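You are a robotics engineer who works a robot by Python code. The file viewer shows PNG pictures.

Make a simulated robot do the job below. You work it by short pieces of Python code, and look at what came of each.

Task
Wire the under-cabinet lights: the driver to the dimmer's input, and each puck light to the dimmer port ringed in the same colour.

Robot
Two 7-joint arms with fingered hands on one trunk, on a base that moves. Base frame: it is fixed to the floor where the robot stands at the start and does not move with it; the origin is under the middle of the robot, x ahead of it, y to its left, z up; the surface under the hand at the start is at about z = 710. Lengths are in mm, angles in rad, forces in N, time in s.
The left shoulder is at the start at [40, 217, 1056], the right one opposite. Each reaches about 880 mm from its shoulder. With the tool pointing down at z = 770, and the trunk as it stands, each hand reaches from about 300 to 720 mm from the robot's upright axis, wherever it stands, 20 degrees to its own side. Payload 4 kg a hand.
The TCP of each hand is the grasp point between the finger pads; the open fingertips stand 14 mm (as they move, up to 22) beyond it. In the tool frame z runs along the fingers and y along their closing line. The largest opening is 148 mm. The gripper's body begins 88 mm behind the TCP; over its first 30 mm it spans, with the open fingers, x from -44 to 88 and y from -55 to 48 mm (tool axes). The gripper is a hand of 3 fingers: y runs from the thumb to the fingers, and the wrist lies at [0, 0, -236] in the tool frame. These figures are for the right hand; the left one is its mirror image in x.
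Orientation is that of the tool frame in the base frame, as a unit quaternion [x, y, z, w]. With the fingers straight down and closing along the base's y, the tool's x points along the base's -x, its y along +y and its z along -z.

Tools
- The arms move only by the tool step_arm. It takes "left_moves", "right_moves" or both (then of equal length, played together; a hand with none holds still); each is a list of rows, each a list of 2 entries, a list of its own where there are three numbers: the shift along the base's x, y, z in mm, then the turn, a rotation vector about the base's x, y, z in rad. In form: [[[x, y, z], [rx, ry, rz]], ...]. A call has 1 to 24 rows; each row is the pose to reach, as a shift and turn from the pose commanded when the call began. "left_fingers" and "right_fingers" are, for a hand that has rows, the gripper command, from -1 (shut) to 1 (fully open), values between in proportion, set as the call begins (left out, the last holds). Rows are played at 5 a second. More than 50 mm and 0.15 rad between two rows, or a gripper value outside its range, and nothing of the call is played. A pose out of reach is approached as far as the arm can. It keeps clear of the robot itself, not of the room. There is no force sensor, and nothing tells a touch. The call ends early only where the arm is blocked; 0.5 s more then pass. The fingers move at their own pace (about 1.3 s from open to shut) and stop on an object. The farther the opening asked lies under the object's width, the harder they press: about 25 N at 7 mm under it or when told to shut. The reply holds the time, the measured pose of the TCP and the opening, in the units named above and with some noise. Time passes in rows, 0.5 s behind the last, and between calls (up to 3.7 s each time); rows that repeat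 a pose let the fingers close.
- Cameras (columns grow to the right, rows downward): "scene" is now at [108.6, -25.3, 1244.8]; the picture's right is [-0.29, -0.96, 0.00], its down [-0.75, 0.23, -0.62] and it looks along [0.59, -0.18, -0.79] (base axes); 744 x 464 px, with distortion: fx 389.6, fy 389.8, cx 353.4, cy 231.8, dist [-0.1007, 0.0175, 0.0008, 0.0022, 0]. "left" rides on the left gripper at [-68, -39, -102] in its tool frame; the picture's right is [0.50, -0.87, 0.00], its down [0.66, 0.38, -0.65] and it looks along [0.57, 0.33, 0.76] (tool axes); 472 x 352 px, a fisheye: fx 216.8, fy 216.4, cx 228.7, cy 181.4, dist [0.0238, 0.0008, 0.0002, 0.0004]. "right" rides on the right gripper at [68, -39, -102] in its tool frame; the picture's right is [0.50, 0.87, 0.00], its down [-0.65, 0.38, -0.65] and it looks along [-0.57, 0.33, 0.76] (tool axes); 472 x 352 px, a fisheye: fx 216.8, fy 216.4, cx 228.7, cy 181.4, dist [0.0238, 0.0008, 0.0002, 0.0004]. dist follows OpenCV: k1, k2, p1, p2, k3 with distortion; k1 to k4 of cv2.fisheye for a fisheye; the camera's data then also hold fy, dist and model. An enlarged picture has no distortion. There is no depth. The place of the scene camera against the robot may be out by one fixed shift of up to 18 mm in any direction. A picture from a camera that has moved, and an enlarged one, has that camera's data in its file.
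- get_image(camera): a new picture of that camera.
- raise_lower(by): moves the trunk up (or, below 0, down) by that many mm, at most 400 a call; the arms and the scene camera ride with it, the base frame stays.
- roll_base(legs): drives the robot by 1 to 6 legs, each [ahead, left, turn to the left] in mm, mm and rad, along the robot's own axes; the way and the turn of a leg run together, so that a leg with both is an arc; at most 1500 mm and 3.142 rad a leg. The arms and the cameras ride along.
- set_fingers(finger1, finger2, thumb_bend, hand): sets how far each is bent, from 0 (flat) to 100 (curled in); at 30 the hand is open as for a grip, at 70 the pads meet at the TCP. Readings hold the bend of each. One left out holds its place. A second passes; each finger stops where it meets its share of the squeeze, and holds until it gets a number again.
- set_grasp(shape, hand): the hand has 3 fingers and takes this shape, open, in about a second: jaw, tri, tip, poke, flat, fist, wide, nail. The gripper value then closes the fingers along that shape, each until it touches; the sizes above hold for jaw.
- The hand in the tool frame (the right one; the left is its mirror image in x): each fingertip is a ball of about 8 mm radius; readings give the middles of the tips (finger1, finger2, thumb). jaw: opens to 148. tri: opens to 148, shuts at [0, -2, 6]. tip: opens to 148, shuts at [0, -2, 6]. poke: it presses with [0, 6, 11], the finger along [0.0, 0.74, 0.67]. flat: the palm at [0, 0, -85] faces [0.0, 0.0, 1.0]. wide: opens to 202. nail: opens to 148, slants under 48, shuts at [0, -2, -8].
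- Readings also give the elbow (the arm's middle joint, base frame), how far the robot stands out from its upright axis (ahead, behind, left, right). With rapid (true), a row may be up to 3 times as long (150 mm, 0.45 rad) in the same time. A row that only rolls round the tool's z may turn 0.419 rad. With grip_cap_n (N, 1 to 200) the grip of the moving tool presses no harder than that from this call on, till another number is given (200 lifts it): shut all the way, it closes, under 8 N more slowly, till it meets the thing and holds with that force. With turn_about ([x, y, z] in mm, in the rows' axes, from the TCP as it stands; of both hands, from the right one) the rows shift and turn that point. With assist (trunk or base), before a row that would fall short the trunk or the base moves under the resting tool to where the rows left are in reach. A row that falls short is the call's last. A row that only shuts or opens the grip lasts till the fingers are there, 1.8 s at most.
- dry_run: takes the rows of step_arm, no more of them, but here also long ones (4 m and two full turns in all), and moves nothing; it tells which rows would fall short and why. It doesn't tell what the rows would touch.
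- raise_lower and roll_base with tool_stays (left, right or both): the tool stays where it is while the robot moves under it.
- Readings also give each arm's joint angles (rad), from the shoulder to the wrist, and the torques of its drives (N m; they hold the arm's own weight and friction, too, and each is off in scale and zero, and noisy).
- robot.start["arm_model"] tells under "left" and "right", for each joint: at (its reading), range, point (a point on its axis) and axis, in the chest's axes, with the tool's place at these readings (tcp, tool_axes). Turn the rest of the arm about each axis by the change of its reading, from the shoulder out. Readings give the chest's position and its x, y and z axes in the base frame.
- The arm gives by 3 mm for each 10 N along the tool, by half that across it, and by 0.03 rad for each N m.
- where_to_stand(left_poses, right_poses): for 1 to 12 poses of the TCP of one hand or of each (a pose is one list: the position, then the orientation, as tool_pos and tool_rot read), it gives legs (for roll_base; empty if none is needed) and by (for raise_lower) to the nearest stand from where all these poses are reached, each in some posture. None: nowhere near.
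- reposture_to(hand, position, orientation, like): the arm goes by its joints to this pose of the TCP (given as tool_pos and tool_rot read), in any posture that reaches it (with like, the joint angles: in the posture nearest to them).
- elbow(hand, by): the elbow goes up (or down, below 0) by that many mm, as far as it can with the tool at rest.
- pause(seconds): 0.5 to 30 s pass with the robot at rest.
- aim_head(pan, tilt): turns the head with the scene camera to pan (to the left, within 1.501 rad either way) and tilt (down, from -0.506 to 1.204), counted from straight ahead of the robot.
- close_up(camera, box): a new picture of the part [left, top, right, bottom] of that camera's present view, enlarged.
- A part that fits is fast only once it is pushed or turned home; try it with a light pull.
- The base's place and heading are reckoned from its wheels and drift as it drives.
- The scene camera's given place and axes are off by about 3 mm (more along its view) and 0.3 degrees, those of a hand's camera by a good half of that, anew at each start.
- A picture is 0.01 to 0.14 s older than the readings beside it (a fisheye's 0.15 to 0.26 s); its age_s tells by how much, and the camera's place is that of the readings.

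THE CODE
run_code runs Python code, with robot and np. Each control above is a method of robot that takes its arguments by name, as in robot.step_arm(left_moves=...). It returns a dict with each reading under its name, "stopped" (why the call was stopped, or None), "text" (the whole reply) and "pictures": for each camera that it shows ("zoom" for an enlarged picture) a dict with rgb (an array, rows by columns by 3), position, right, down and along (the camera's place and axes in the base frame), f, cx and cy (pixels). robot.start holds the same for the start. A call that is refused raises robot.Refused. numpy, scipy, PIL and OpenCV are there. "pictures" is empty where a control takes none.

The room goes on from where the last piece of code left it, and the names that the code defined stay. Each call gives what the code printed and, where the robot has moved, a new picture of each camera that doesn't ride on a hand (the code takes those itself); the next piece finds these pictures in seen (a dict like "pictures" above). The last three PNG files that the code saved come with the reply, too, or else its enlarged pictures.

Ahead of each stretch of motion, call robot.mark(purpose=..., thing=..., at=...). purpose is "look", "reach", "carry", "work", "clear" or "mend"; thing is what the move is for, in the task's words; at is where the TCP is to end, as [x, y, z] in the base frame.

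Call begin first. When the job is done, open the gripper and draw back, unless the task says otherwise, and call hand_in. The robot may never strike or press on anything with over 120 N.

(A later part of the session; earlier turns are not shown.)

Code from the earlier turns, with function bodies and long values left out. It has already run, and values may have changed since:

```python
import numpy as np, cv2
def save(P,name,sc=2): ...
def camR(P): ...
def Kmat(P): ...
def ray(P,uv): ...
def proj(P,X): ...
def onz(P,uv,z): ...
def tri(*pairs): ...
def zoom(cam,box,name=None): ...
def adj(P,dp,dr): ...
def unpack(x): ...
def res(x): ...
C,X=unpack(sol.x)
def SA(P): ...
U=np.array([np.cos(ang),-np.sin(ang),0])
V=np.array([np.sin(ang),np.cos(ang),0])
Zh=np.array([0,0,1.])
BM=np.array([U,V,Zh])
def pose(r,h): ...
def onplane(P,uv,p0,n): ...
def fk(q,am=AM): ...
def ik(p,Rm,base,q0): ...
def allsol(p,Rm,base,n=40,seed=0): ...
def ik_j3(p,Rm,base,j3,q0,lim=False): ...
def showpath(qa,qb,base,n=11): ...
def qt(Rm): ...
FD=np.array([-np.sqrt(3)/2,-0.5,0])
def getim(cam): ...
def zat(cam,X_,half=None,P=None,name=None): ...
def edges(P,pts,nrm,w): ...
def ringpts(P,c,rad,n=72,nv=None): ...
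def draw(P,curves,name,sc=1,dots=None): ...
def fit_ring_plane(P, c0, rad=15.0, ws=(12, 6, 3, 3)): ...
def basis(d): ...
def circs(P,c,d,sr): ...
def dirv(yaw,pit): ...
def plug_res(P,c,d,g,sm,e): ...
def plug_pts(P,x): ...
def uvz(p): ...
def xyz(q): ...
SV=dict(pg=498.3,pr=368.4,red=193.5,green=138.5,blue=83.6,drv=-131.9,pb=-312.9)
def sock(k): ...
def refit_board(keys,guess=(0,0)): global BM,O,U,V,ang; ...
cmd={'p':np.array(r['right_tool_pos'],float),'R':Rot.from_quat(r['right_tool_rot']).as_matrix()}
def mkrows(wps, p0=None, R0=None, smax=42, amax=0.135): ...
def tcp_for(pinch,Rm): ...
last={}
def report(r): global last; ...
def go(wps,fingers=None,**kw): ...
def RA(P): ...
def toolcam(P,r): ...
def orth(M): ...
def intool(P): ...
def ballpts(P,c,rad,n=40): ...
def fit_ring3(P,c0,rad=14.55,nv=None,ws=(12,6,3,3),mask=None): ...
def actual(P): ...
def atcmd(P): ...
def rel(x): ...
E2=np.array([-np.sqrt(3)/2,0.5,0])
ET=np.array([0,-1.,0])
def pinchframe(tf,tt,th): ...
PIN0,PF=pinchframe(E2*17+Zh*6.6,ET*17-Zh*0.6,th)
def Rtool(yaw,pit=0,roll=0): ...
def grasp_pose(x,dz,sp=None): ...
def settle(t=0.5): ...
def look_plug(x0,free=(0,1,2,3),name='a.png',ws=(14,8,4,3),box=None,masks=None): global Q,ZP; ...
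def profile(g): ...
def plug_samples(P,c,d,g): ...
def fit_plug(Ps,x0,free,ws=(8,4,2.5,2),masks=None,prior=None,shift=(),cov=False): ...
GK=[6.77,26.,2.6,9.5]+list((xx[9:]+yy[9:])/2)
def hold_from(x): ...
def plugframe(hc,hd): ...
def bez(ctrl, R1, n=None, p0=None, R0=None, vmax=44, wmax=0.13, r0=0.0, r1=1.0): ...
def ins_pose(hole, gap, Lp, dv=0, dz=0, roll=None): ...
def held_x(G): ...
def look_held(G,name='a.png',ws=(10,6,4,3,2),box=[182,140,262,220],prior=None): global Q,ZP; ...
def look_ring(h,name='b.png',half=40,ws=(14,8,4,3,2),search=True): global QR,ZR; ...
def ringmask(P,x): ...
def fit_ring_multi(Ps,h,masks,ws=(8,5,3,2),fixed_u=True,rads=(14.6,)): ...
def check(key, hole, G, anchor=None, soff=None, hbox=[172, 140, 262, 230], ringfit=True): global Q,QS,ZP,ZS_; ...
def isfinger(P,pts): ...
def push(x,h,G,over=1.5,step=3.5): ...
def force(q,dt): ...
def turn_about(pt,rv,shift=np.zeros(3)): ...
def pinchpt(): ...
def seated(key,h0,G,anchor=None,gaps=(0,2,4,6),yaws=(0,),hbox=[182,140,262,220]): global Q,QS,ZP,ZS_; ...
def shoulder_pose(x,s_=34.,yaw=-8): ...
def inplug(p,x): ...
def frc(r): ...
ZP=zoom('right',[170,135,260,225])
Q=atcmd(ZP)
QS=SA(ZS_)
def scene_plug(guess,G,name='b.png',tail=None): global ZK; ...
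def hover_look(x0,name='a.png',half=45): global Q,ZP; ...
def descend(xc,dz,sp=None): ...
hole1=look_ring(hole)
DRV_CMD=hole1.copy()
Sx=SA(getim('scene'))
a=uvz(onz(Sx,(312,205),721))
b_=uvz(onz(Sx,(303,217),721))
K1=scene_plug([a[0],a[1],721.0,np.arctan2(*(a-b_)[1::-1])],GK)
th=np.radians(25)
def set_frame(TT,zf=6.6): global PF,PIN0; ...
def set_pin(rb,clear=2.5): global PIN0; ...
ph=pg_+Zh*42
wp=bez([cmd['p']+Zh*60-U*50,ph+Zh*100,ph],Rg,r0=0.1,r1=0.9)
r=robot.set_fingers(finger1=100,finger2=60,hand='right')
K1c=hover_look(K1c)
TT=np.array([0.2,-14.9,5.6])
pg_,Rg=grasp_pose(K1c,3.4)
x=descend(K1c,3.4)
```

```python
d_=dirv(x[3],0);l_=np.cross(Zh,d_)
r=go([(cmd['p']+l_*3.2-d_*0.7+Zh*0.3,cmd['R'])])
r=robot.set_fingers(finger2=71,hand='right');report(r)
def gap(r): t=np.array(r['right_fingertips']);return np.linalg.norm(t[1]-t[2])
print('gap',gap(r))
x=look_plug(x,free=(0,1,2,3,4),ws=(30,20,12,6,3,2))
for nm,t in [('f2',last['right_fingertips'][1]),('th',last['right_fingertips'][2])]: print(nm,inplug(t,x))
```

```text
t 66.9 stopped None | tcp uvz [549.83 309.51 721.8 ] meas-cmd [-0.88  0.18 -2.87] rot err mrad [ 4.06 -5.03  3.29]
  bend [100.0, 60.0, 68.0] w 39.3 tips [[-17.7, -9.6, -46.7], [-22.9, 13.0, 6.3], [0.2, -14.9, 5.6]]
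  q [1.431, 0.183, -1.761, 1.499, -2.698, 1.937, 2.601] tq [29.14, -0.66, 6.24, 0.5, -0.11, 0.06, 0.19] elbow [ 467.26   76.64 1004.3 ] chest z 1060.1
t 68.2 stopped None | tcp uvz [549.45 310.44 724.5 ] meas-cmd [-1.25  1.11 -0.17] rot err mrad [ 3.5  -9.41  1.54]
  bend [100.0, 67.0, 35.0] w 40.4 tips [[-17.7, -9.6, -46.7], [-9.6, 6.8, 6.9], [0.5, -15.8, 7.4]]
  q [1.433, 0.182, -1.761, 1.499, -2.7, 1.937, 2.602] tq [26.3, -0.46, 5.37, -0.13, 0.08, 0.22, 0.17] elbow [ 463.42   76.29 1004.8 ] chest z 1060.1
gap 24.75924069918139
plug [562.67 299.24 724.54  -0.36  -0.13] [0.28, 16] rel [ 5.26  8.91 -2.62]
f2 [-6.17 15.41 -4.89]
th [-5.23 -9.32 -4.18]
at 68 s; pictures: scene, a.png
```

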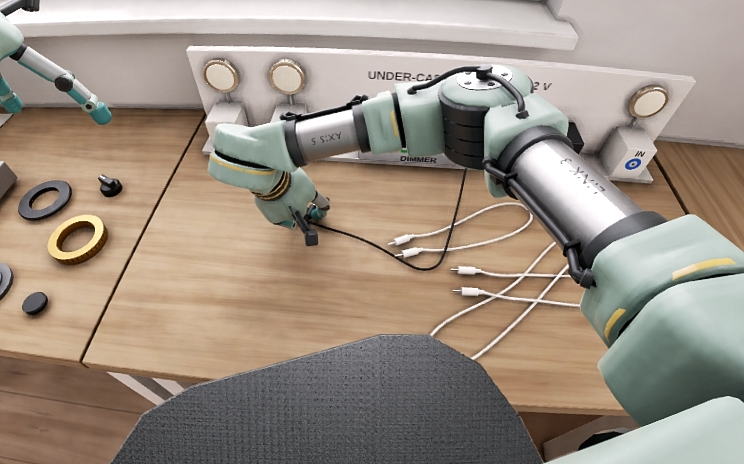

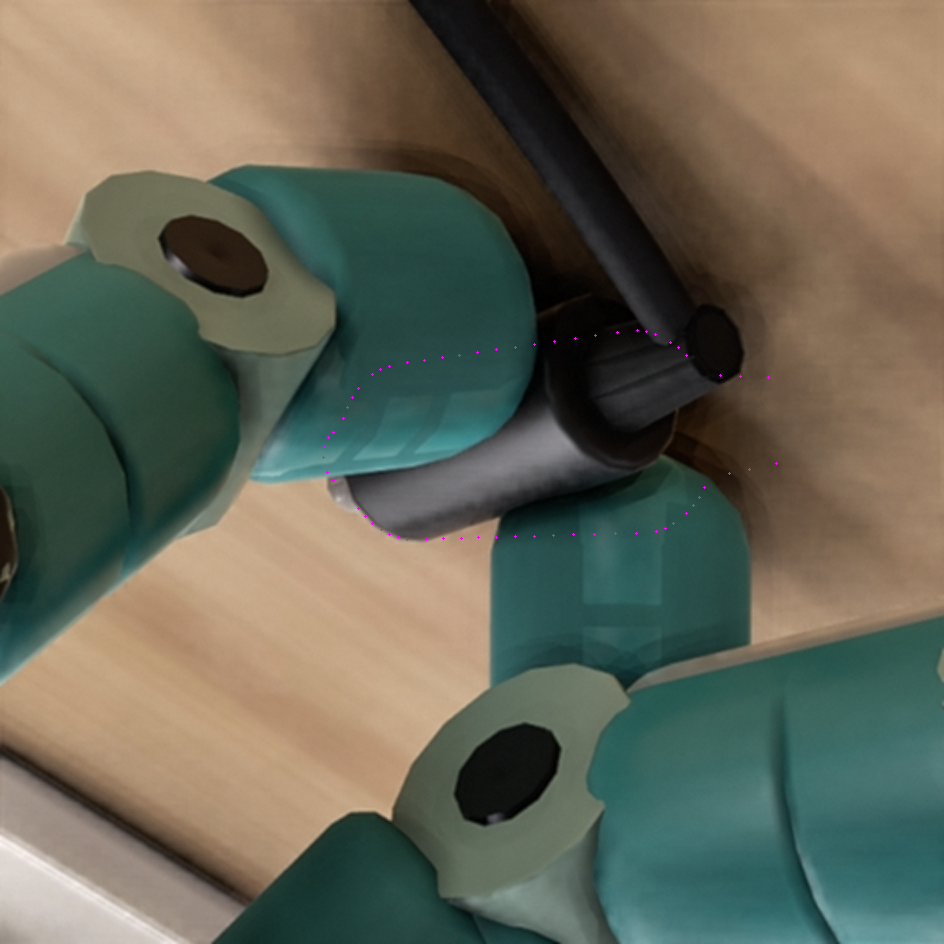

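```python
def fit_held_multi(G,yaws=(0,.15,.3,.45),pits=(0,),ss=(13,17),name='a.png',box=[178,135,262,219]):
    # search for the held plug from the two tips' places
    global ZP,Q
    ZP=zoom('right',box);Q=atcmd(ZP);t=np.array(last['right_fingertips']);mid=cmd['p']+cmd['R']@((t[1]+t[2])/2)
    d0=cmd['R']@PF[:,0];y0=np.arctan2(d0@V,d0@U);p0=np.arcsin(d0[2]);res_=[]
    for dy in yaws:
      for dp in pits:
        for s_ in ss:
            x0=np.r_[uvz(mid+dirv(y0+dy,p0+dp)*s_-Zh*1.5),y0+dy,p0+dp,G]
            try: x,e,n=fit_plug([Q],x0,[0,1,2,3,4],ws=(24,16,10,6,3,2))
            except Exception: continue
            res_.append((n/(e+0.5),x,e,n,fit_plug.edges,fit_plug.sd))
    res_.sort(key=lambda a:-a[0]);_,x,e,n,ed,sd=res_[0]
    print('held',x[:3],'yaw,pitch vs hand',np.degrees([x[3]-y0,x[4]-p0]),e,n,'sd',sd,[round(a[0]) for a in res_])
    for nm,tt in [('f2',t[1]),('th',t[2])]: print(' ',nm,inplug(tt,x))
    draw(ZP,[plug_pts(Q,x)],name,2,dots=ed);return x
robot.mark(purpose='carry',thing='black driver cable, second plug, to the driver output',at=[float(v) for v in DRV_CMD-U*27])
r=go([(cmd['p']+Zh*7,cmd['R']),(cmd['p']+Zh*22,cmd['R'])]);r=settle();print(gap(r))
x=fit_held_multi(GK)
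```

```text
t 69.2 stopped None | tcp uvz [548.9  311.29 745.1 ] meas-cmd [-1.81  1.97 -1.57] rot err mrad [ 4.06 -5.03  3.29]
  bend [100.0, 68.0, 34.0] w 40.8 tips [[-17.7, -9.6, -46.7], [-8.9, 6.4, 7.2], [0.5, -15.8, 7.4]]
  q [1.475, 0.185, -1.752, 1.518, -2.676, 1.967, 2.585] tq [29.86, -0.59, 6.42, 0.28, -0.11, 0.12, 0.1] elbow [ 463.14   75.1  1020.1 ] chest z 1060.1
t 69.7 stopped None | tcp uvz [548.95 311.42 745.3 ] meas-cmd [-1.75  2.1  -1.37] rot err mrad [ 4.06 -5.03  3.29]
  bend [100.0, 68.0, 34.0] w 40.8 tips [[-17.7, -9.6, -46.7], [-8.9, 6.4, 7.2], [0.5, -15.8, 7.4]]
  q [1.475, 0.185, -1.752, 1.517, -2.674, 1.969, 2.583] tq [28.69, -0.04, 5.79, 0.25, -0.21, 0.02, 0.15] elbow [ 463.14   75.1  1020.1 ] chest z 1060.1
24.108919511251436
held [573.27 302.51 739.53] yaw,pitch vs hand [15.22 -0.32] 0.31 38 sd [0.27 0.06 0.17 0.   0.  ] [47, 46, 38, 38, 38, 38, 38, 32]
  f2 [-13.87  10.96   2.46]
  th [-17.48 -12.86   3.46]
at 70 s; pictures: scene, a.png
```

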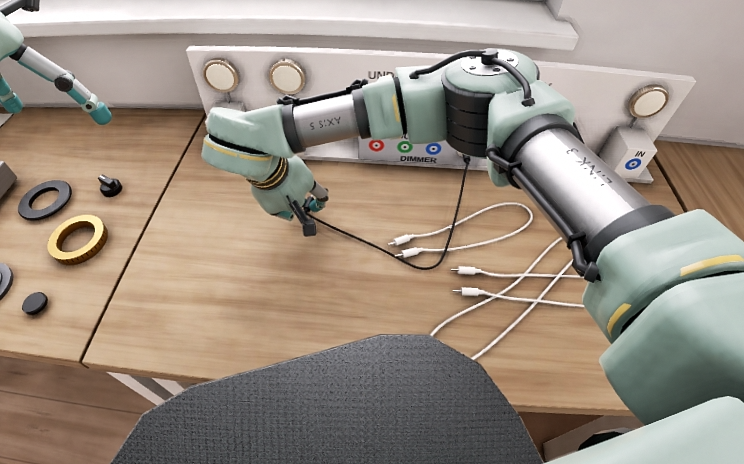

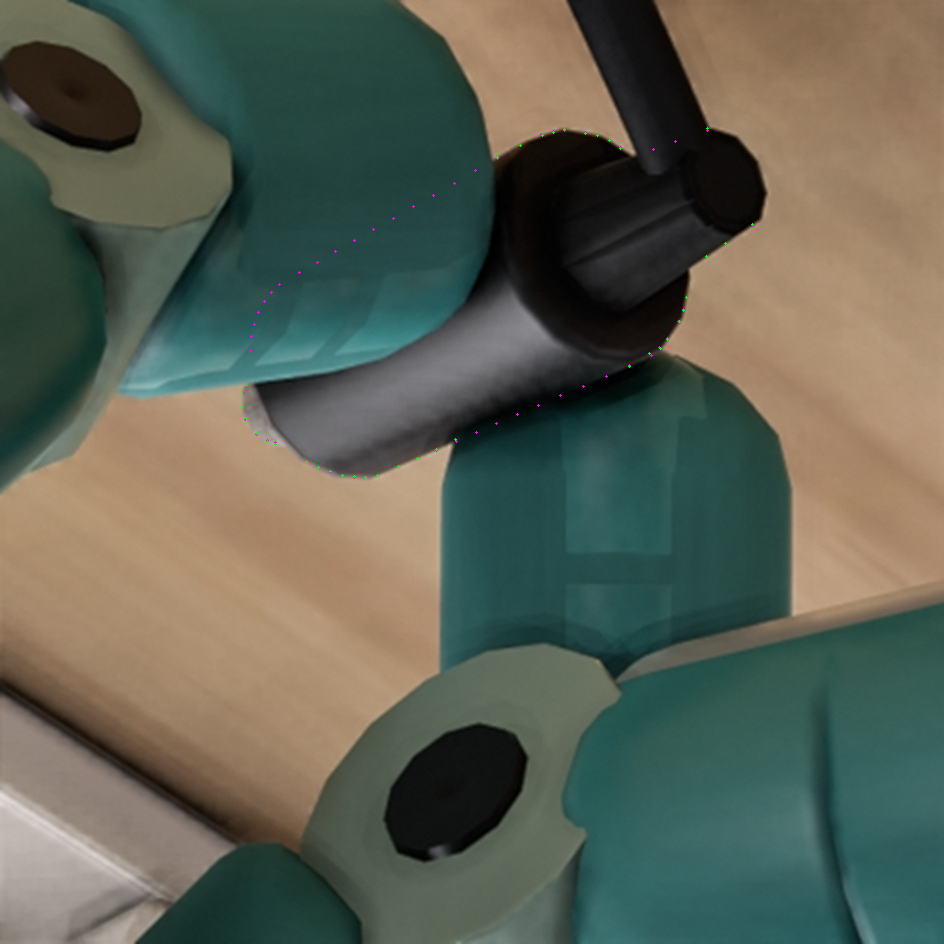

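```python
r=robot.set_fingers(finger2=74,hand='right');report(r);print(gap(r))
x=fit_held_multi(GK,yaws=(.2,.35,.5),ss=(14,17))
```

```text
t 70.5 stopped None | tcp uvz [548.92 311.52 745.2 ] meas-cmd [-1.79  2.19 -1.47] rot err mrad [ 3.71 -2.72  3.3 ]
  bend [100.0, 73.0, 69.0] w 39.5 tips [[-17.7, -9.6, -46.7], [-1.3, 0.9, 2.2], [-0.6, -12.8, 6.1]]
  q [1.475, 0.185, -1.752, 1.517, -2.674, 1.969, 2.583] tq [28.37, -0.58, 6.03, -0.06, -0.23, 0.07, 0.13] elbow [ 463.14   75.1  1020.1 ] chest z 1060.1
14.26148659852822
held [537.17 283.63 774.33] yaw,pitch vs hand [-26.04  31.4 ] 0.06 12 sd [2.01 0.39 1.84 0.05 0.05] [21, 16, 13, 13, 12, 9]
  f2 [-24.16  28.78 -19.65]
  th [-14.46  21.02 -26.65]
at 71 s; pictures: scene, a.png
```

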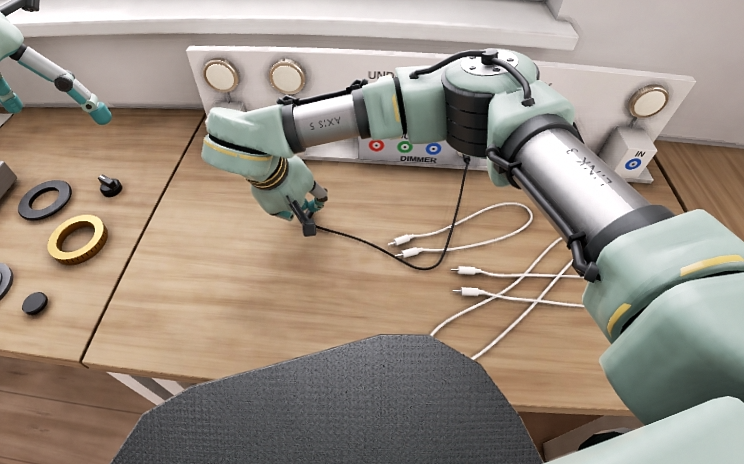

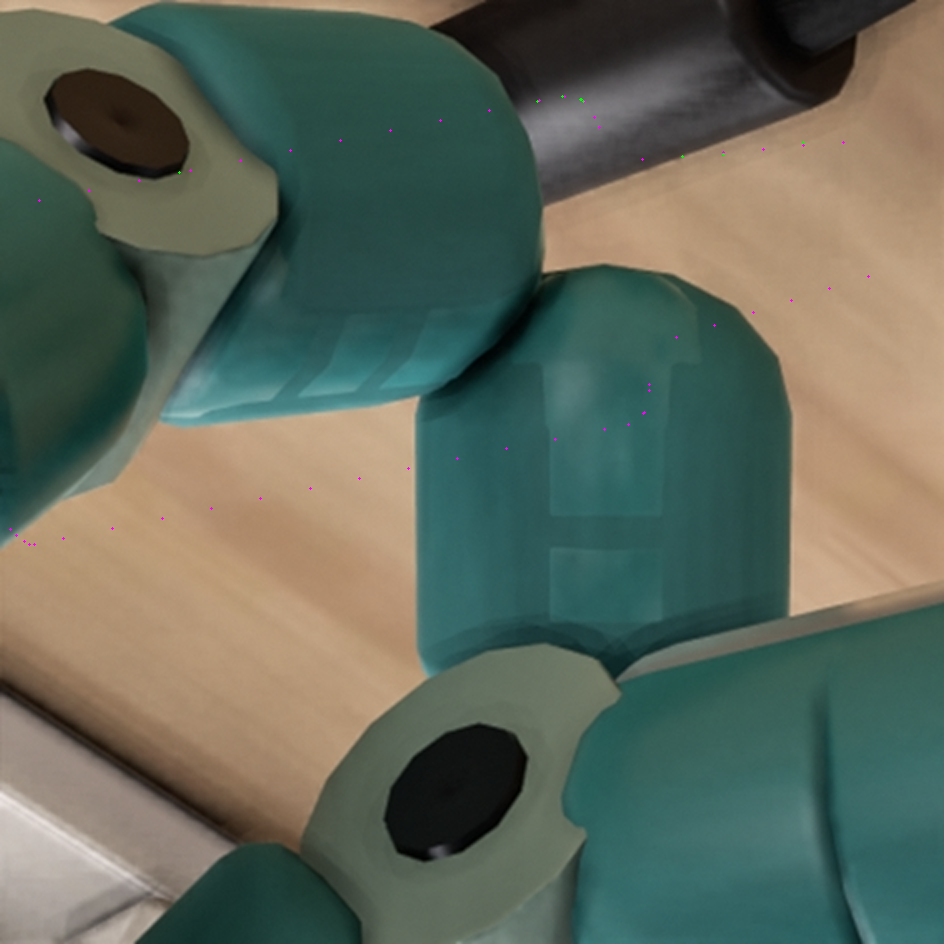

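```python
robot.mark(purpose='mend',thing='black driver cable, second plug',at=[float(v) for v in cmd['p']-Zh*22])
r=robot.set_fingers(finger2=62,thumb_bend=57,hand='right');report(r)
r=settle()
th=np.radians(22)
PIN0,PF=pinchframe(E2*17+Zh*6.6,ET*17-Zh*0.6,th);SP=14.
ZF7=zoom('right',[150,80,310,240],'b.png');Q7=atcmd(ZF7)
```

```text
t 72.0 stopped None | tcp uvz [548.95 311.42 745.2 ] meas-cmd [-1.75  2.1  -1.47] rot err mrad [ 3.71 -2.72  3.3 ]
  bend [100.0, 63.0, 41.0] w 37.6 tips [[-17.7, -9.6, -46.7], [-18.6, 10.3, 6.0], [0.4, -27.8, 1.3]]
  q [1.475, 0.185, -1.752, 1.517, -2.674, 1.969, 2.583] tq [28.64, -0.17, 6.3, -0.19, -0.24, 0.06, 0.22] elbow [ 463.14   75.1  1020.1 ] chest z 1060.1
t 72.5 stopped None | tcp uvz [548.95 311.42 745.2 ] meas-cmd [-1.75  2.1  -1.47] rot err mrad [ 3.71 -2.72  3.3 ]
  bend [100.0, 63.0, 58.0] w 35.4 tips [[-17.7, -9.6, -46.7], [-18.6, 10.3, 6.0], [0.1, -24.9, -1.9]]
  q [1.475, 0.185, -1.752, 1.517, -2.674, 1.969, 2.583] tq [28.7, -0.49, 6.37, -0.06, -0.17, 0.11, 0.16] elbow [ 463.14   75.1  1020.1 ] chest z 1060.1
at 72 s; pictures: scene, b.png
```

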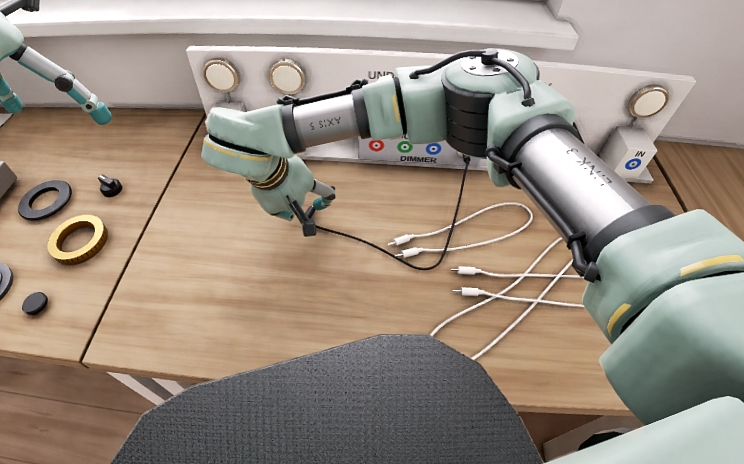

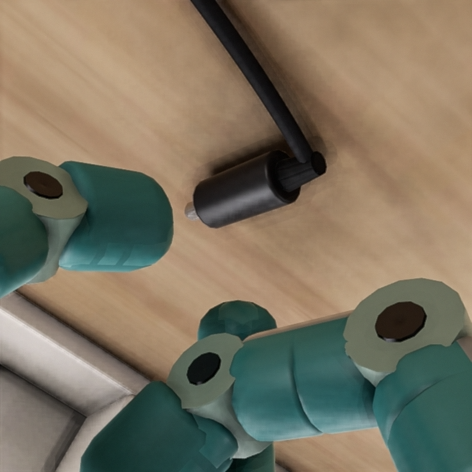

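```python
a=uvz(onz(Q7,(192,211),719.5));b_=uvz(onz(Q7,(318,164),719.5));yw=np.arctan2(*(a-b_)[1::-1])
x0=np.r_[b_+36*np.array([np.cos(yw),np.sin(yw),0]),yw,0,GK]
K1c=hover_look(x0,name='b.png')
print('cable',uvz(onz(Q7,np.array([(300,150),(275,105),(240,55)],float),715))-K1c[:3])
def grasp_pose(x,dz,sp=None,lat=2.0):
    Rm=Rtool(x[3]);d=dirv(x[3],0);p=xyz(x[:3])-d*(sp or SP)+np.cross(Zh,d)*lat;p[2]=x[2]+dz
    return tcp_for(p,Rm),Rm
pg_,Rg=grasp_pose(K1c,3.1)
robot.mark(purpose='reach',thing='black driver cable, second plug',at=[float(v) for v in pg_])
r=go([(pg_+Zh*15,Rg),(pg_+Zh*4,Rg),(pg_,Rg)]);r=settle()
x=look_plug(K1c,ws=(16,10,5,3,2))
for nm,t in [('f2',last['right_fingertips'][1]),('th',last['right_fingertips'][2])]: print(nm,inplug(t,x))
```

```text
plug [568.32 301.06 719.27  -0.3 ] change [-0.14  0.19 -0.23  0.01] (0.38, 68) rel [10.37  1.58 28.28]
cable [[-30.22   6.56  -4.27]
 [-35.23  -5.05  -4.27]
 [-39.02 -17.79  -4.27]]
t 74.1 stopped None | tcp uvz [545.81 310.92 721.5 ] meas-cmd [-0.94  1.83 -0.48] rot err mrad [ 1.34 -2.34 -4.77]
  bend [100.0, 63.0, 58.0] w 35.4 tips [[-17.7, -9.6, -46.7], [-18.6, 10.3, 6.0], [0.1, -24.9, -1.9]]
  q [1.342, 0.377, -1.655, 1.749, -2.782, 1.703, 2.623] tq [26.3, 0.28, 6.18, 1.05, -0.34, -0.23, 0.16] elbow [469.12   5.   977.6 ] chest z 1060.1
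t 74.6 stopped None | tcp uvz [545.76 310.79 721.3 ] meas-cmd [-0.99  1.7  -0.68] rot err mrad [ 1.34 -2.34 -4.77]
  bend [100.0, 63.0, 58.0] w 35.4 tips [[-17.7, -9.6, -46.7], [-18.6, 10.3, 6.0], [0.1, -24.9, -1.9]]
  q [1.342, 0.377, -1.655, 1.749, -2.782, 1.703, 2.623] tq [27.68, 0.31, 6.36, 1.13, -0.23, -0.07, 0.21] elbow [469.12   5.   977.6 ] chest z 1060.1
plug [568.47 301.23 719.54  -0.3    0.  ] [0.23, 53] rel [14.09  1.79  2.83]
f2 [-12.32  20.2    5.04]
th [-10.36 -20.37   3.89]
at 75 s; pictures: scene, b.png, a.png
```

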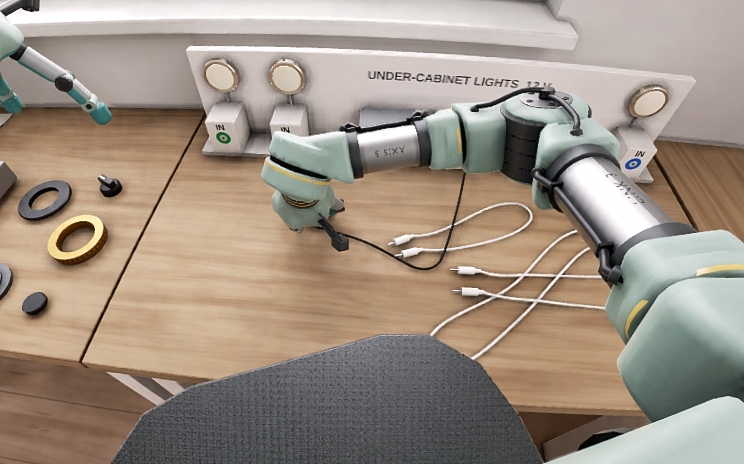

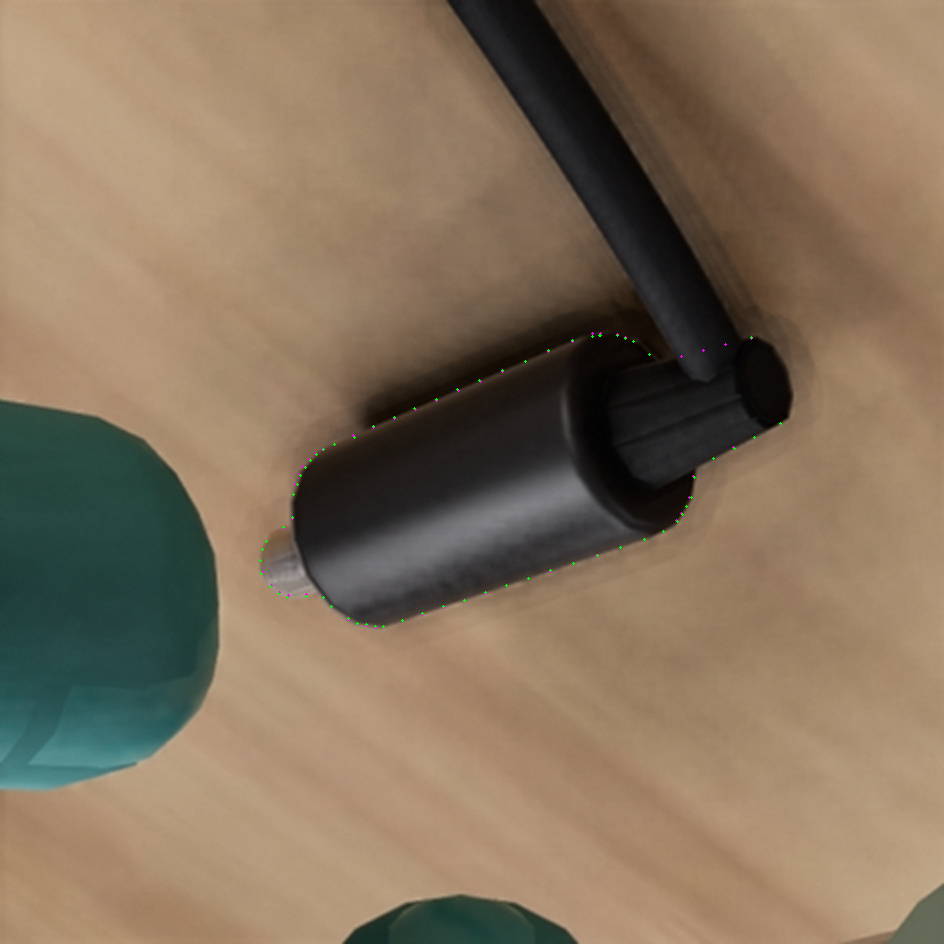

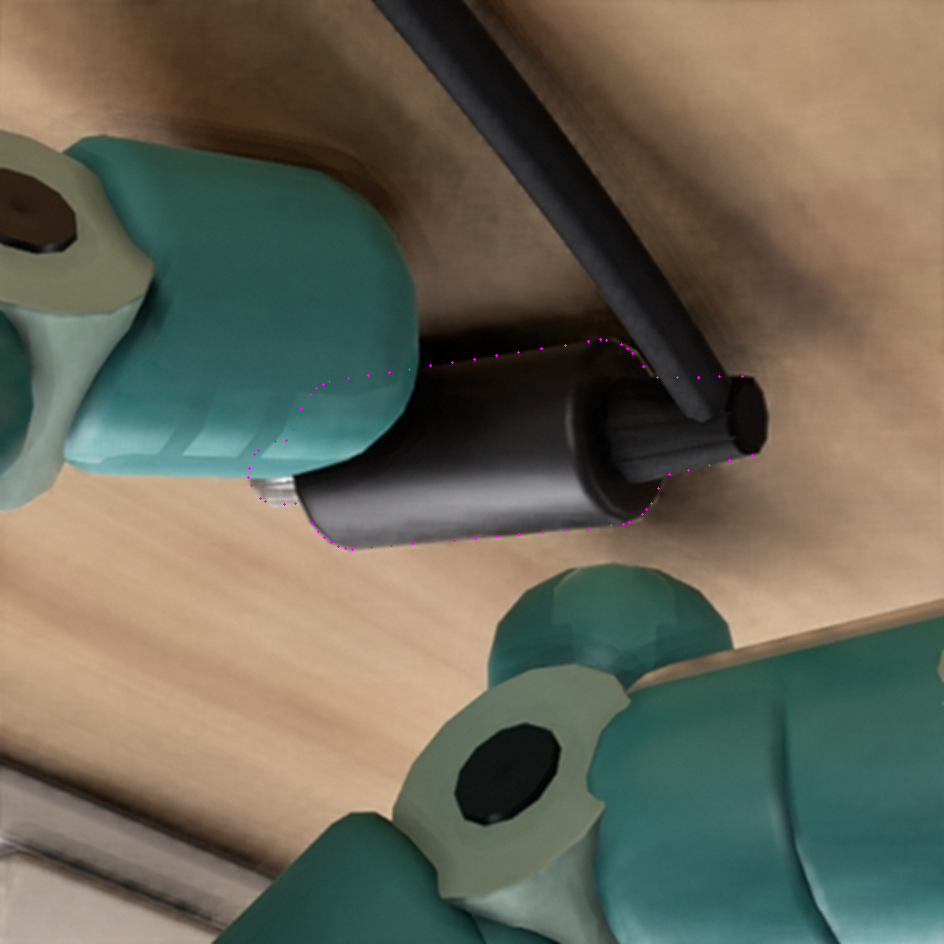

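```python
r=go([(cmd['p']-Zh*1.1,cmd['R'])]);r=settle()
r=robot.set_fingers(finger2=70,thumb_bend=70,hand='right');report(r);print(gap(r))
r=settle();print(gap(r))
x=fit_held_multi(GK,yaws=(-.15,0,.15),ss=(12,16))
```

```text
t 75.2 stopped None | tcp uvz [547.04 311.63 719.3 ] meas-cmd [ 0.29  2.54 -1.58] rot err mrad [ 1.34 -2.34 -4.77]
  bend [100.0, 63.0, 58.0] w 35.4 tips [[-17.7, -9.6, -46.7], [-18.6, 10.3, 6.0], [0.1, -24.9, -1.9]]
  q [1.34, 0.375, -1.655, 1.744, -2.784, 1.7, 2.621] tq [26.64, 0.44, 6.28, 1.7, -0.3, -0.06, 0.21] elbow [469.2    6.97 977.8 ] chest z 1060.1
t 75.7 stopped None | tcp uvz [545.18 309.81 719.3 ] meas-cmd [-1.57  0.72 -1.58] rot err mrad [ 1.34 -2.34 -4.77]
  bend [100.0, 63.0, 58.0] w 35.4 tips [[-17.7, -9.6, -46.7], [-18.6, 10.3, 6.0], [0.1, -24.9, -1.9]]
  q [1.339, 0.377, -1.655, 1.745, -2.784, 1.702, 2.623] tq [26.73, 0.69, 6.18, 1.6, -0.2, -0.18, 0.17] elbow [470.07   1.29 977.7 ] chest z 1060.1
t 77.2 stopped None | tcp uvz [546.56 311.22 723.1 ] meas-cmd [-0.2   2.13  2.22] rot err mrad [ 4.03 -5.57 -2.35]
  bend [100.0, 61.0, 75.0] w 36.1 tips [[-17.7, -9.6, -46.7], [-14.3, 16.1, 11.0], [-0.5, -2.4, 2.3]]
  q [1.342, 0.379, -1.653, 1.749, -2.786, 1.702, 2.623] tq [23.53, 0.5, 5.65, 0.54, 0.01, 0.27, 0.17] elbow [472.28   0.88 976.2 ] chest z 1060.4
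24.665360325768606
t 77.7 stopped None | tcp uvz [545.54 312.96 723.6 ] meas-cmd [-1.22  3.88  2.72] rot err mrad [ 4.03 -5.57 -2.35]
  bend [100.0, 62.0, 70.0] w 36.2 tips [[-17.7, -9.6, -46.7], [-14.0, 13.1, 10.9], [0.1, -6.5, 2.0]]
  q [1.342, 0.377, -1.653, 1.749, -2.786, 1.7, 2.623] tq [23.5, 0.45, 4.78, -0.15, 0.03, 0.59, 0.12] elbow [471.56   5.11 979.9 ] chest z 1060.4
25.73285837212804
held [566.74 310.36 717.14] yaw,pitch vs hand [-6.07  1.33] 0.29 35 sd [0.32 0.18 0.15 0.02 0.01] [44, 38, 38, 33, 32, 29]
  f2 [-12.59  12.02   0.27]
  th [-13.15 -13.64   2.14]
at 78 s; pictures: scene, a.png
```

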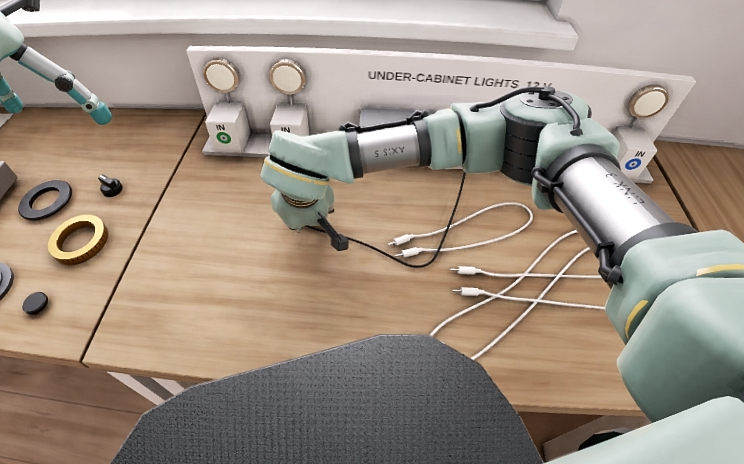

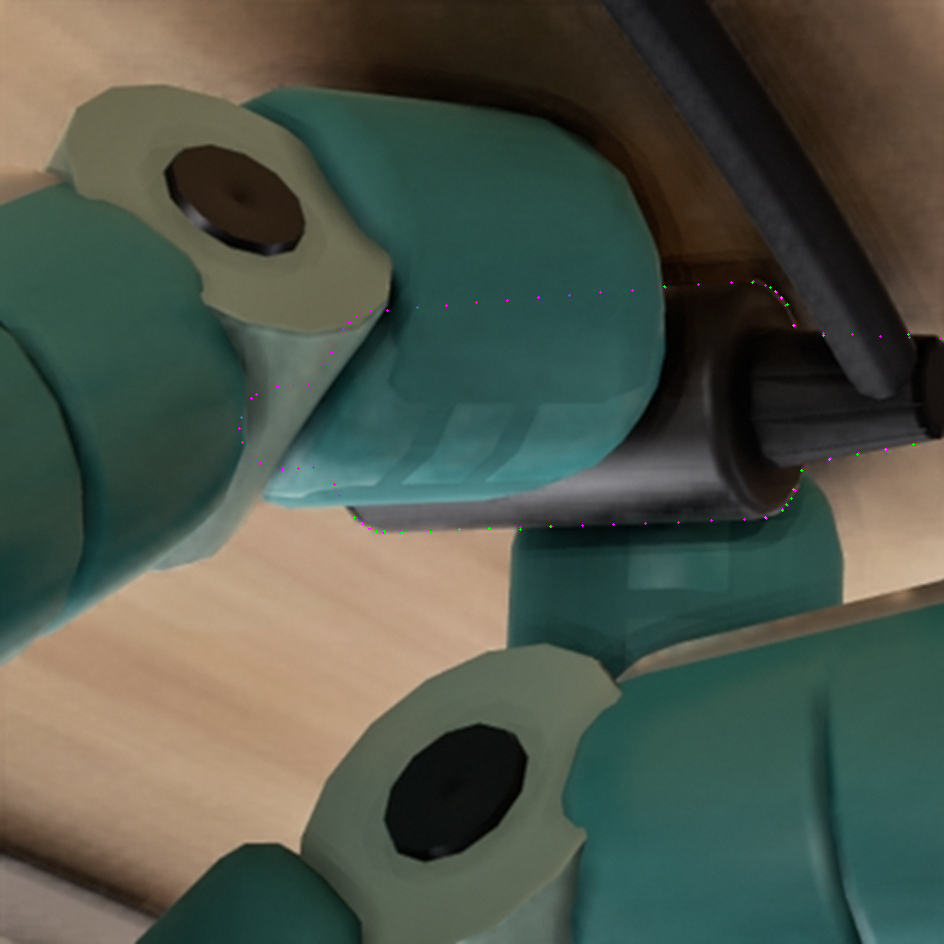

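```python
robot.mark(purpose='carry',thing='black driver cable, second plug, to the driver output',at=[float(v) for v in DRV_CMD-U*22])
r=go([(cmd['p']+Zh*7,cmd['R']),(cmd['p']+Zh*25,cmd['R'])]);r=settle();print(gap(r));assert 23.5<gap(r)<28
x=fit_held_multi(GK,yaws=(-.15,0),ss=(12,15),name='c.png',box=[184,138,268,222])
hc,hd=hold_from(x);HF=plugframe(hc,hd)
hole=DRV_CMD.copy()
p1,R1=ins_pose(hole,14,9.5,dv=8,dz=4)
wp=bez([cmd['p']+Zh*200,p1+Zh*170-U*120+V*30,p1],R1,r0=0.1);print(len(wp))
pe,Re=ins_pose(hole,-5,9.5)
dr=robot.dry_run(right_moves=mkrows(wp+[(pe,Re)],amax=0.149))['text'];print(dr)
assert dr.startswith('every row')
r=go(wp,amax=0.149);r=settle();print(gap(r))
ZP=zoom('right',[172,140,262,230]);save(ZP,'a.png')
ZS_=zat('scene',sock('drv')-U*20-C['s'][0],half=45);save(ZS_,'b.png')
```

```text
t 78.7 stopped None | tcp uvz [546.74 310.75 744.6 ] meas-cmd [-0.01  1.67 -1.28] rot err mrad [-1.13 -1.12 -5.22]
  bend [100.0, 63.0, 70.0] w 37.2 tips [[-17.7, -9.6, -46.7], [-12.1, 12.2, 10.8], [0.4, -7.6, 3.3]]
  q [1.4, 0.38, -1.656, 1.775, -2.738, 1.73, 2.62] tq [27.83, 0.65, 6.65, 1.54, -0.27, -0.03, 0.24] elbow [475.23   5.08 997.8 ] chest z 1058.6
t 79.2 stopped None | tcp uvz [546.45 310.42 745.1 ] meas-cmd [-0.31  1.33 -0.78] rot err mrad [-1.13 -1.12 -5.22]
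  bend [100.0, 63.0, 70.0] w 37.2 tips [[-17.7, -9.6, -46.7], [-12.1, 12.2, 10.8], [0.4, -7.6, 3.3]]
  q [1.401, 0.382, -1.656, 1.777, -2.738, 1.73, 2.62] tq [27.06, 0.73, 6.45, 0.51, -0.27, -0.16, 0.19] elbow [476.48   2.78 999.6 ] chest z 1058.6
24.587395144667113
held [566.83 310.14 742.17] yaw,pitch vs hand [3.82 3.15] 0.3 36 sd [0.21 0.13 0.11 0.01 0.01] [45, 45, 45, 34]
  f2 [-11.62  12.55  -0.15]
  th [-14.67 -11.8    1.29]
16
every row is in reach
right fingertips at the last pose, as now bent (base frame): [[579.0, -382.0, 819.0], [589.0, -365.0, 761.0], [578.0, -386.0, 767.0]]
t 83.0 stopped None | tcp uvz [ 658.8  -131.91  773.1 ] meas-cmd [-0.   -0.81 -1.17] rot err mrad [ 2.12 -2.81 -9.53]
  bend [100.0, 63.0, 70.0] w 37.3 tips [[-17.7, -9.6, -46.7], [-11.8, 12.3, 9.7], [0.4, -7.6, 3.3]]
  q [1.504, 1.323, -1.686, 1.655, -2.164, 1.309, 1.463] tq [16.83, 0.56, 6.53, -0.24, -0.17, -0.2, 0.26] elbow [ 352.58 -300.93 1048.4 ] chest z 1059.3
t 83.5 stopped None | tcp uvz [ 658.89 -131.33  773.1 ] meas-cmd [ 0.09 -0.23 -1.17] rot err mrad [4.62 1.37 3.13]
  bend [100.0, 63.0, 70.0] w 37.3 tips [[-17.7, -9.6, -46.7], [-11.8, 12.3, 9.7], [0.4, -7.6, 3.3]]
  q [1.504, 1.321, -1.686, 1.653, -2.157, 1.309, 1.45] tq [16.91, 0.57, 6.63, -0.35, -0.06, -0.28, 0.12] elbow [ 352.58 -300.93 1048.4 ] chest z 1059.2
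24.203512141835947
at 84 s; pictures: scene, c.png, a.png, b.png
```

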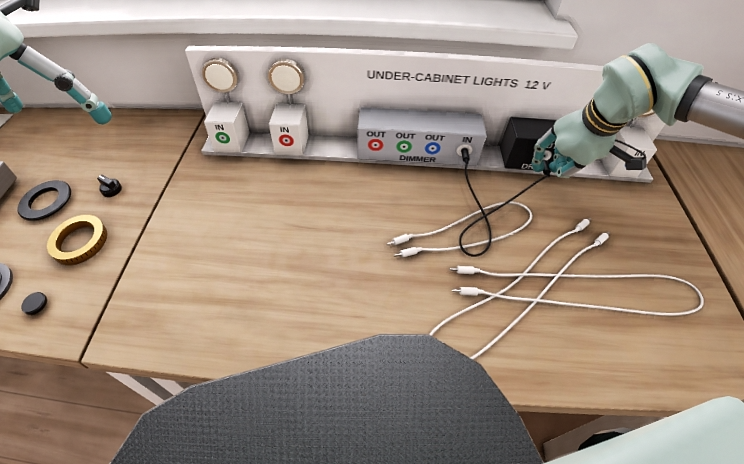

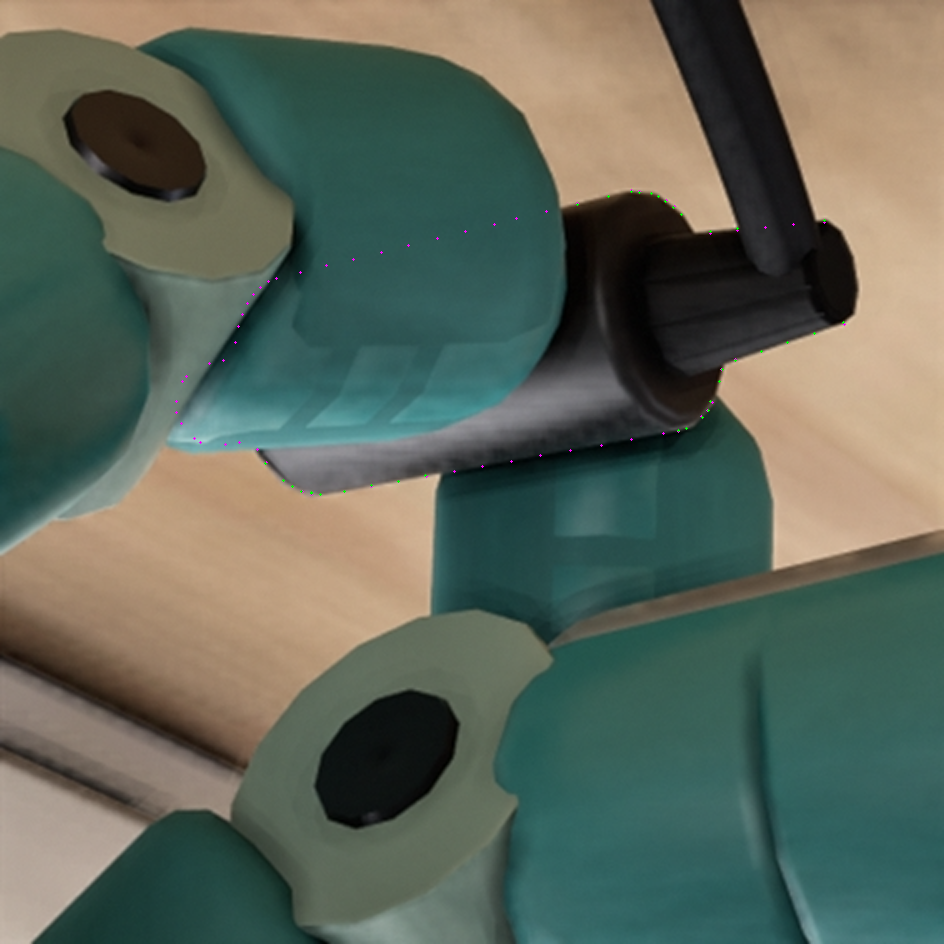

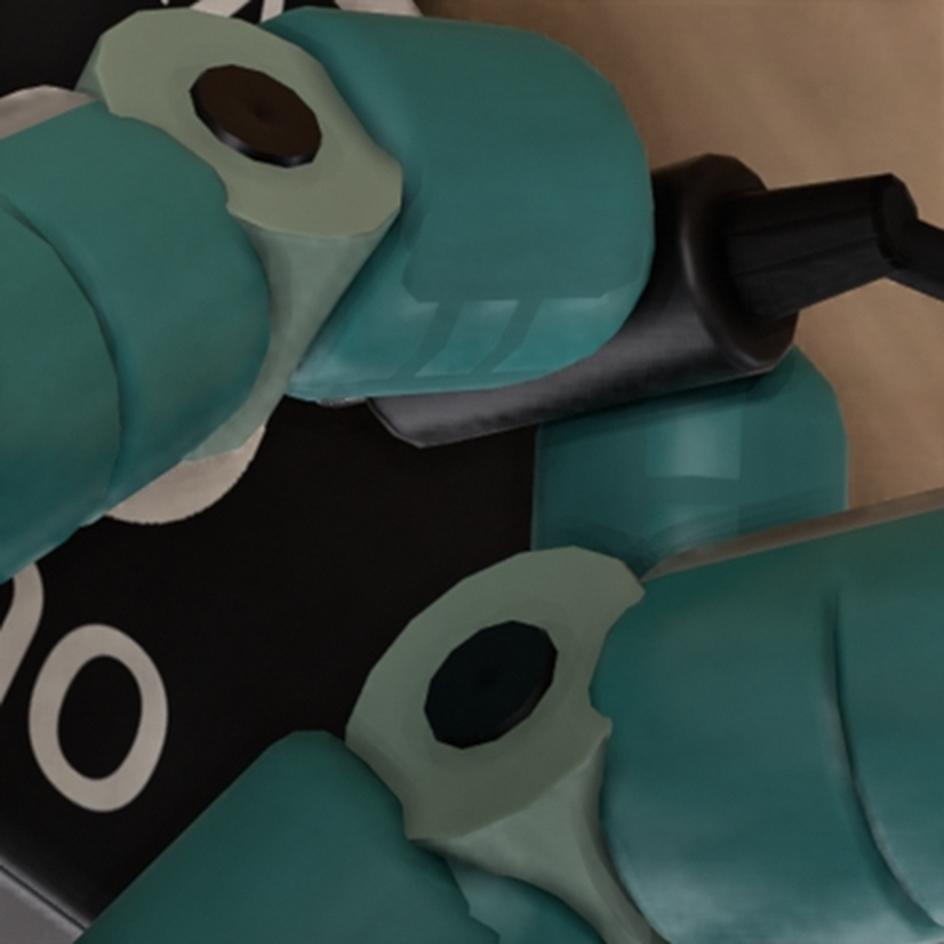

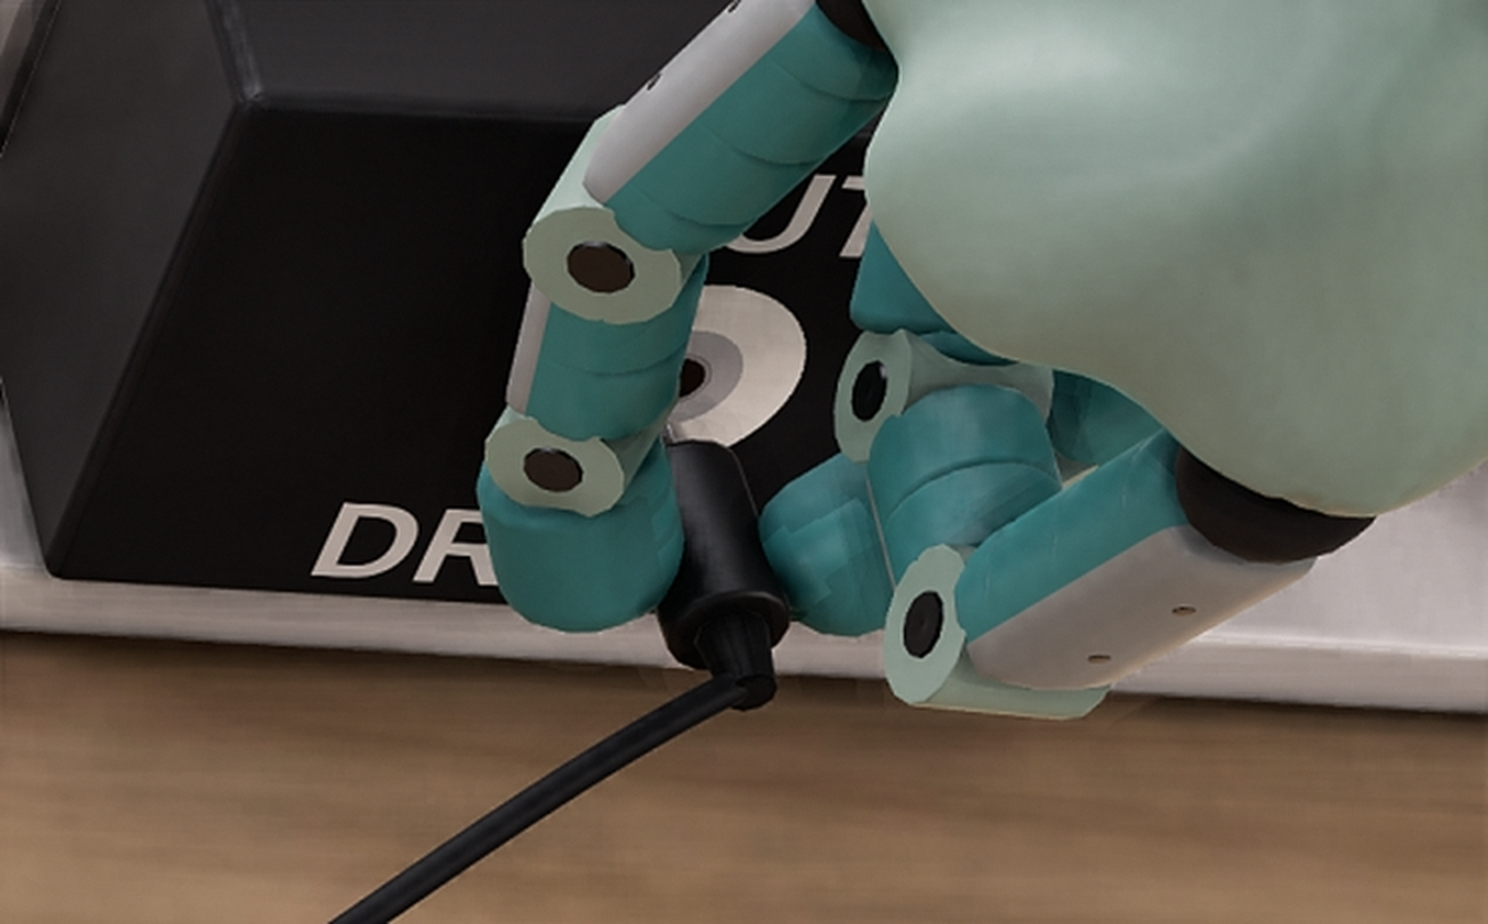

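```python
def check(key,hole,G,anchor=None,hbox=[175,138,265,228],ringfit=True,use_scene=True,ws=(12,8,5,3,2),tries=((0,0),(0.06,0),(-0.06,0),(0,0.06),(0,-0.06))):
    global ZP,Q,ZS_,QS
    ZP=zoom('right',hbox);Q=atcmd(ZP);x0=held_x(G);h=hole;eh=[]
    if ringfit:
        h,*e=fit_ring_multi([Q],hole,[ringmask(Q,x0)],ws=(14,8,5,3,2));print('ring by hand cam',(h-hole)@BM.T,e);eh=fit_ring_multi.e
    Ps=[Q]
    if use_scene:
        anchor=anchor or key;ha=h+V*(SV[anchor]-SV[key])
        mid=(sock(key)+sock(anchor))/2-U*15
        ZS_=zat('scene',mid-C['s'][0],half=50);QS=SA(ZS_)
        Qa=dict(QS);Qa['position']=QS['position']+ha-sock(anchor)
        c,*e=fit_ring_multi([Qa],ha,[ringmask(Qa,x0)],ws=(6,4,3,2));print('ring by scene',(c-ha)@BM.T,e);es=fit_ring_multi.e
        QS=dict(Qa);QS['position']=Qa['position']+ha-c;Ps.append(QS)
    res_=[]
    for dy,dp in tries:
        xx=x0.copy();m=xyz(x0[:3])-dirv(*x0[3:5])*14;xx[3]+=dy;xx[4]+=dp;xx[:3]=uvz(m+dirv(*xx[3:5])*14)
        try: x,e,n=fit_plug(Ps,xx,[0,1,2,3,4],ws=ws)
        except Exception: continue
        res_.append((n/(e+0.5),x,e,n,fit_plug.edges))
    res_.sort(key=lambda a:-a[0]);_,x,e,n,ed=res_[0]
    for a in res_[:3]: print('  cand',round(a[0]),(xyz(a[1][:3])+dirv(*a[1][3:5])*G[3]-h)@BM.T,np.degrees(a[1][3:5]))
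    tip=xyz(x[:3])+dirv(*x[3:5])*G[3]
    print('plug change',(x-x0)[:3],'yaw,pitch deg',np.degrees(x[3:5]),e,[len(t) for t in ed]);print('TIP - HOLE',(tip-h)@BM.T,' FRONT - HOLE',(xyz(x[:3])-h)@BM.T)
    for nm,t in [('f2',last['right_fingertips'][1]),('th',last['right_fingertips'][2])]: print(' ',nm,inplug(t,x))
    draw(ZP,[plug_pts(Q,x),ringpts(Q,h,14.6)[0]],'a.png',2,dots=ed[:1]+eh)
    if use_scene: draw(ZS_,[plug_pts(QS,x),ringpts(QS,h,14.6)[0],ringpts(QS,ha,14.6)[0]],'b.png',2,dots=ed[1:]+es)
    return h,x
hole2,x=check('drv',DRV_CMD,GK)
```

```text
ring by hand cam [-0.   -1.79  2.84] [0.01, 4]
ring by scene [0.   0.61 0.03] [0.04, 48]
  cand 71 [-14.06  10.18   1.97] [1.86 1.03]
  cand 70 [-14.06  10.17   1.97] [1.86 1.03]
  cand 67 [-14.06  10.19   1.96] [1.89 1.01]
plug change [-0.05  0.08  0.64] yaw,pitch deg [1.86 1.03] 0.35 [37, 23]
TIP - HOLE [-14.06  10.18   1.97]  FRONT - HOLE [-23.55   9.87   1.8 ]
  f2 [-11.84  12.54  -1.77]
  th [-14.93 -11.     2.91]
at 84 s; pictures: a.png, b.png
```

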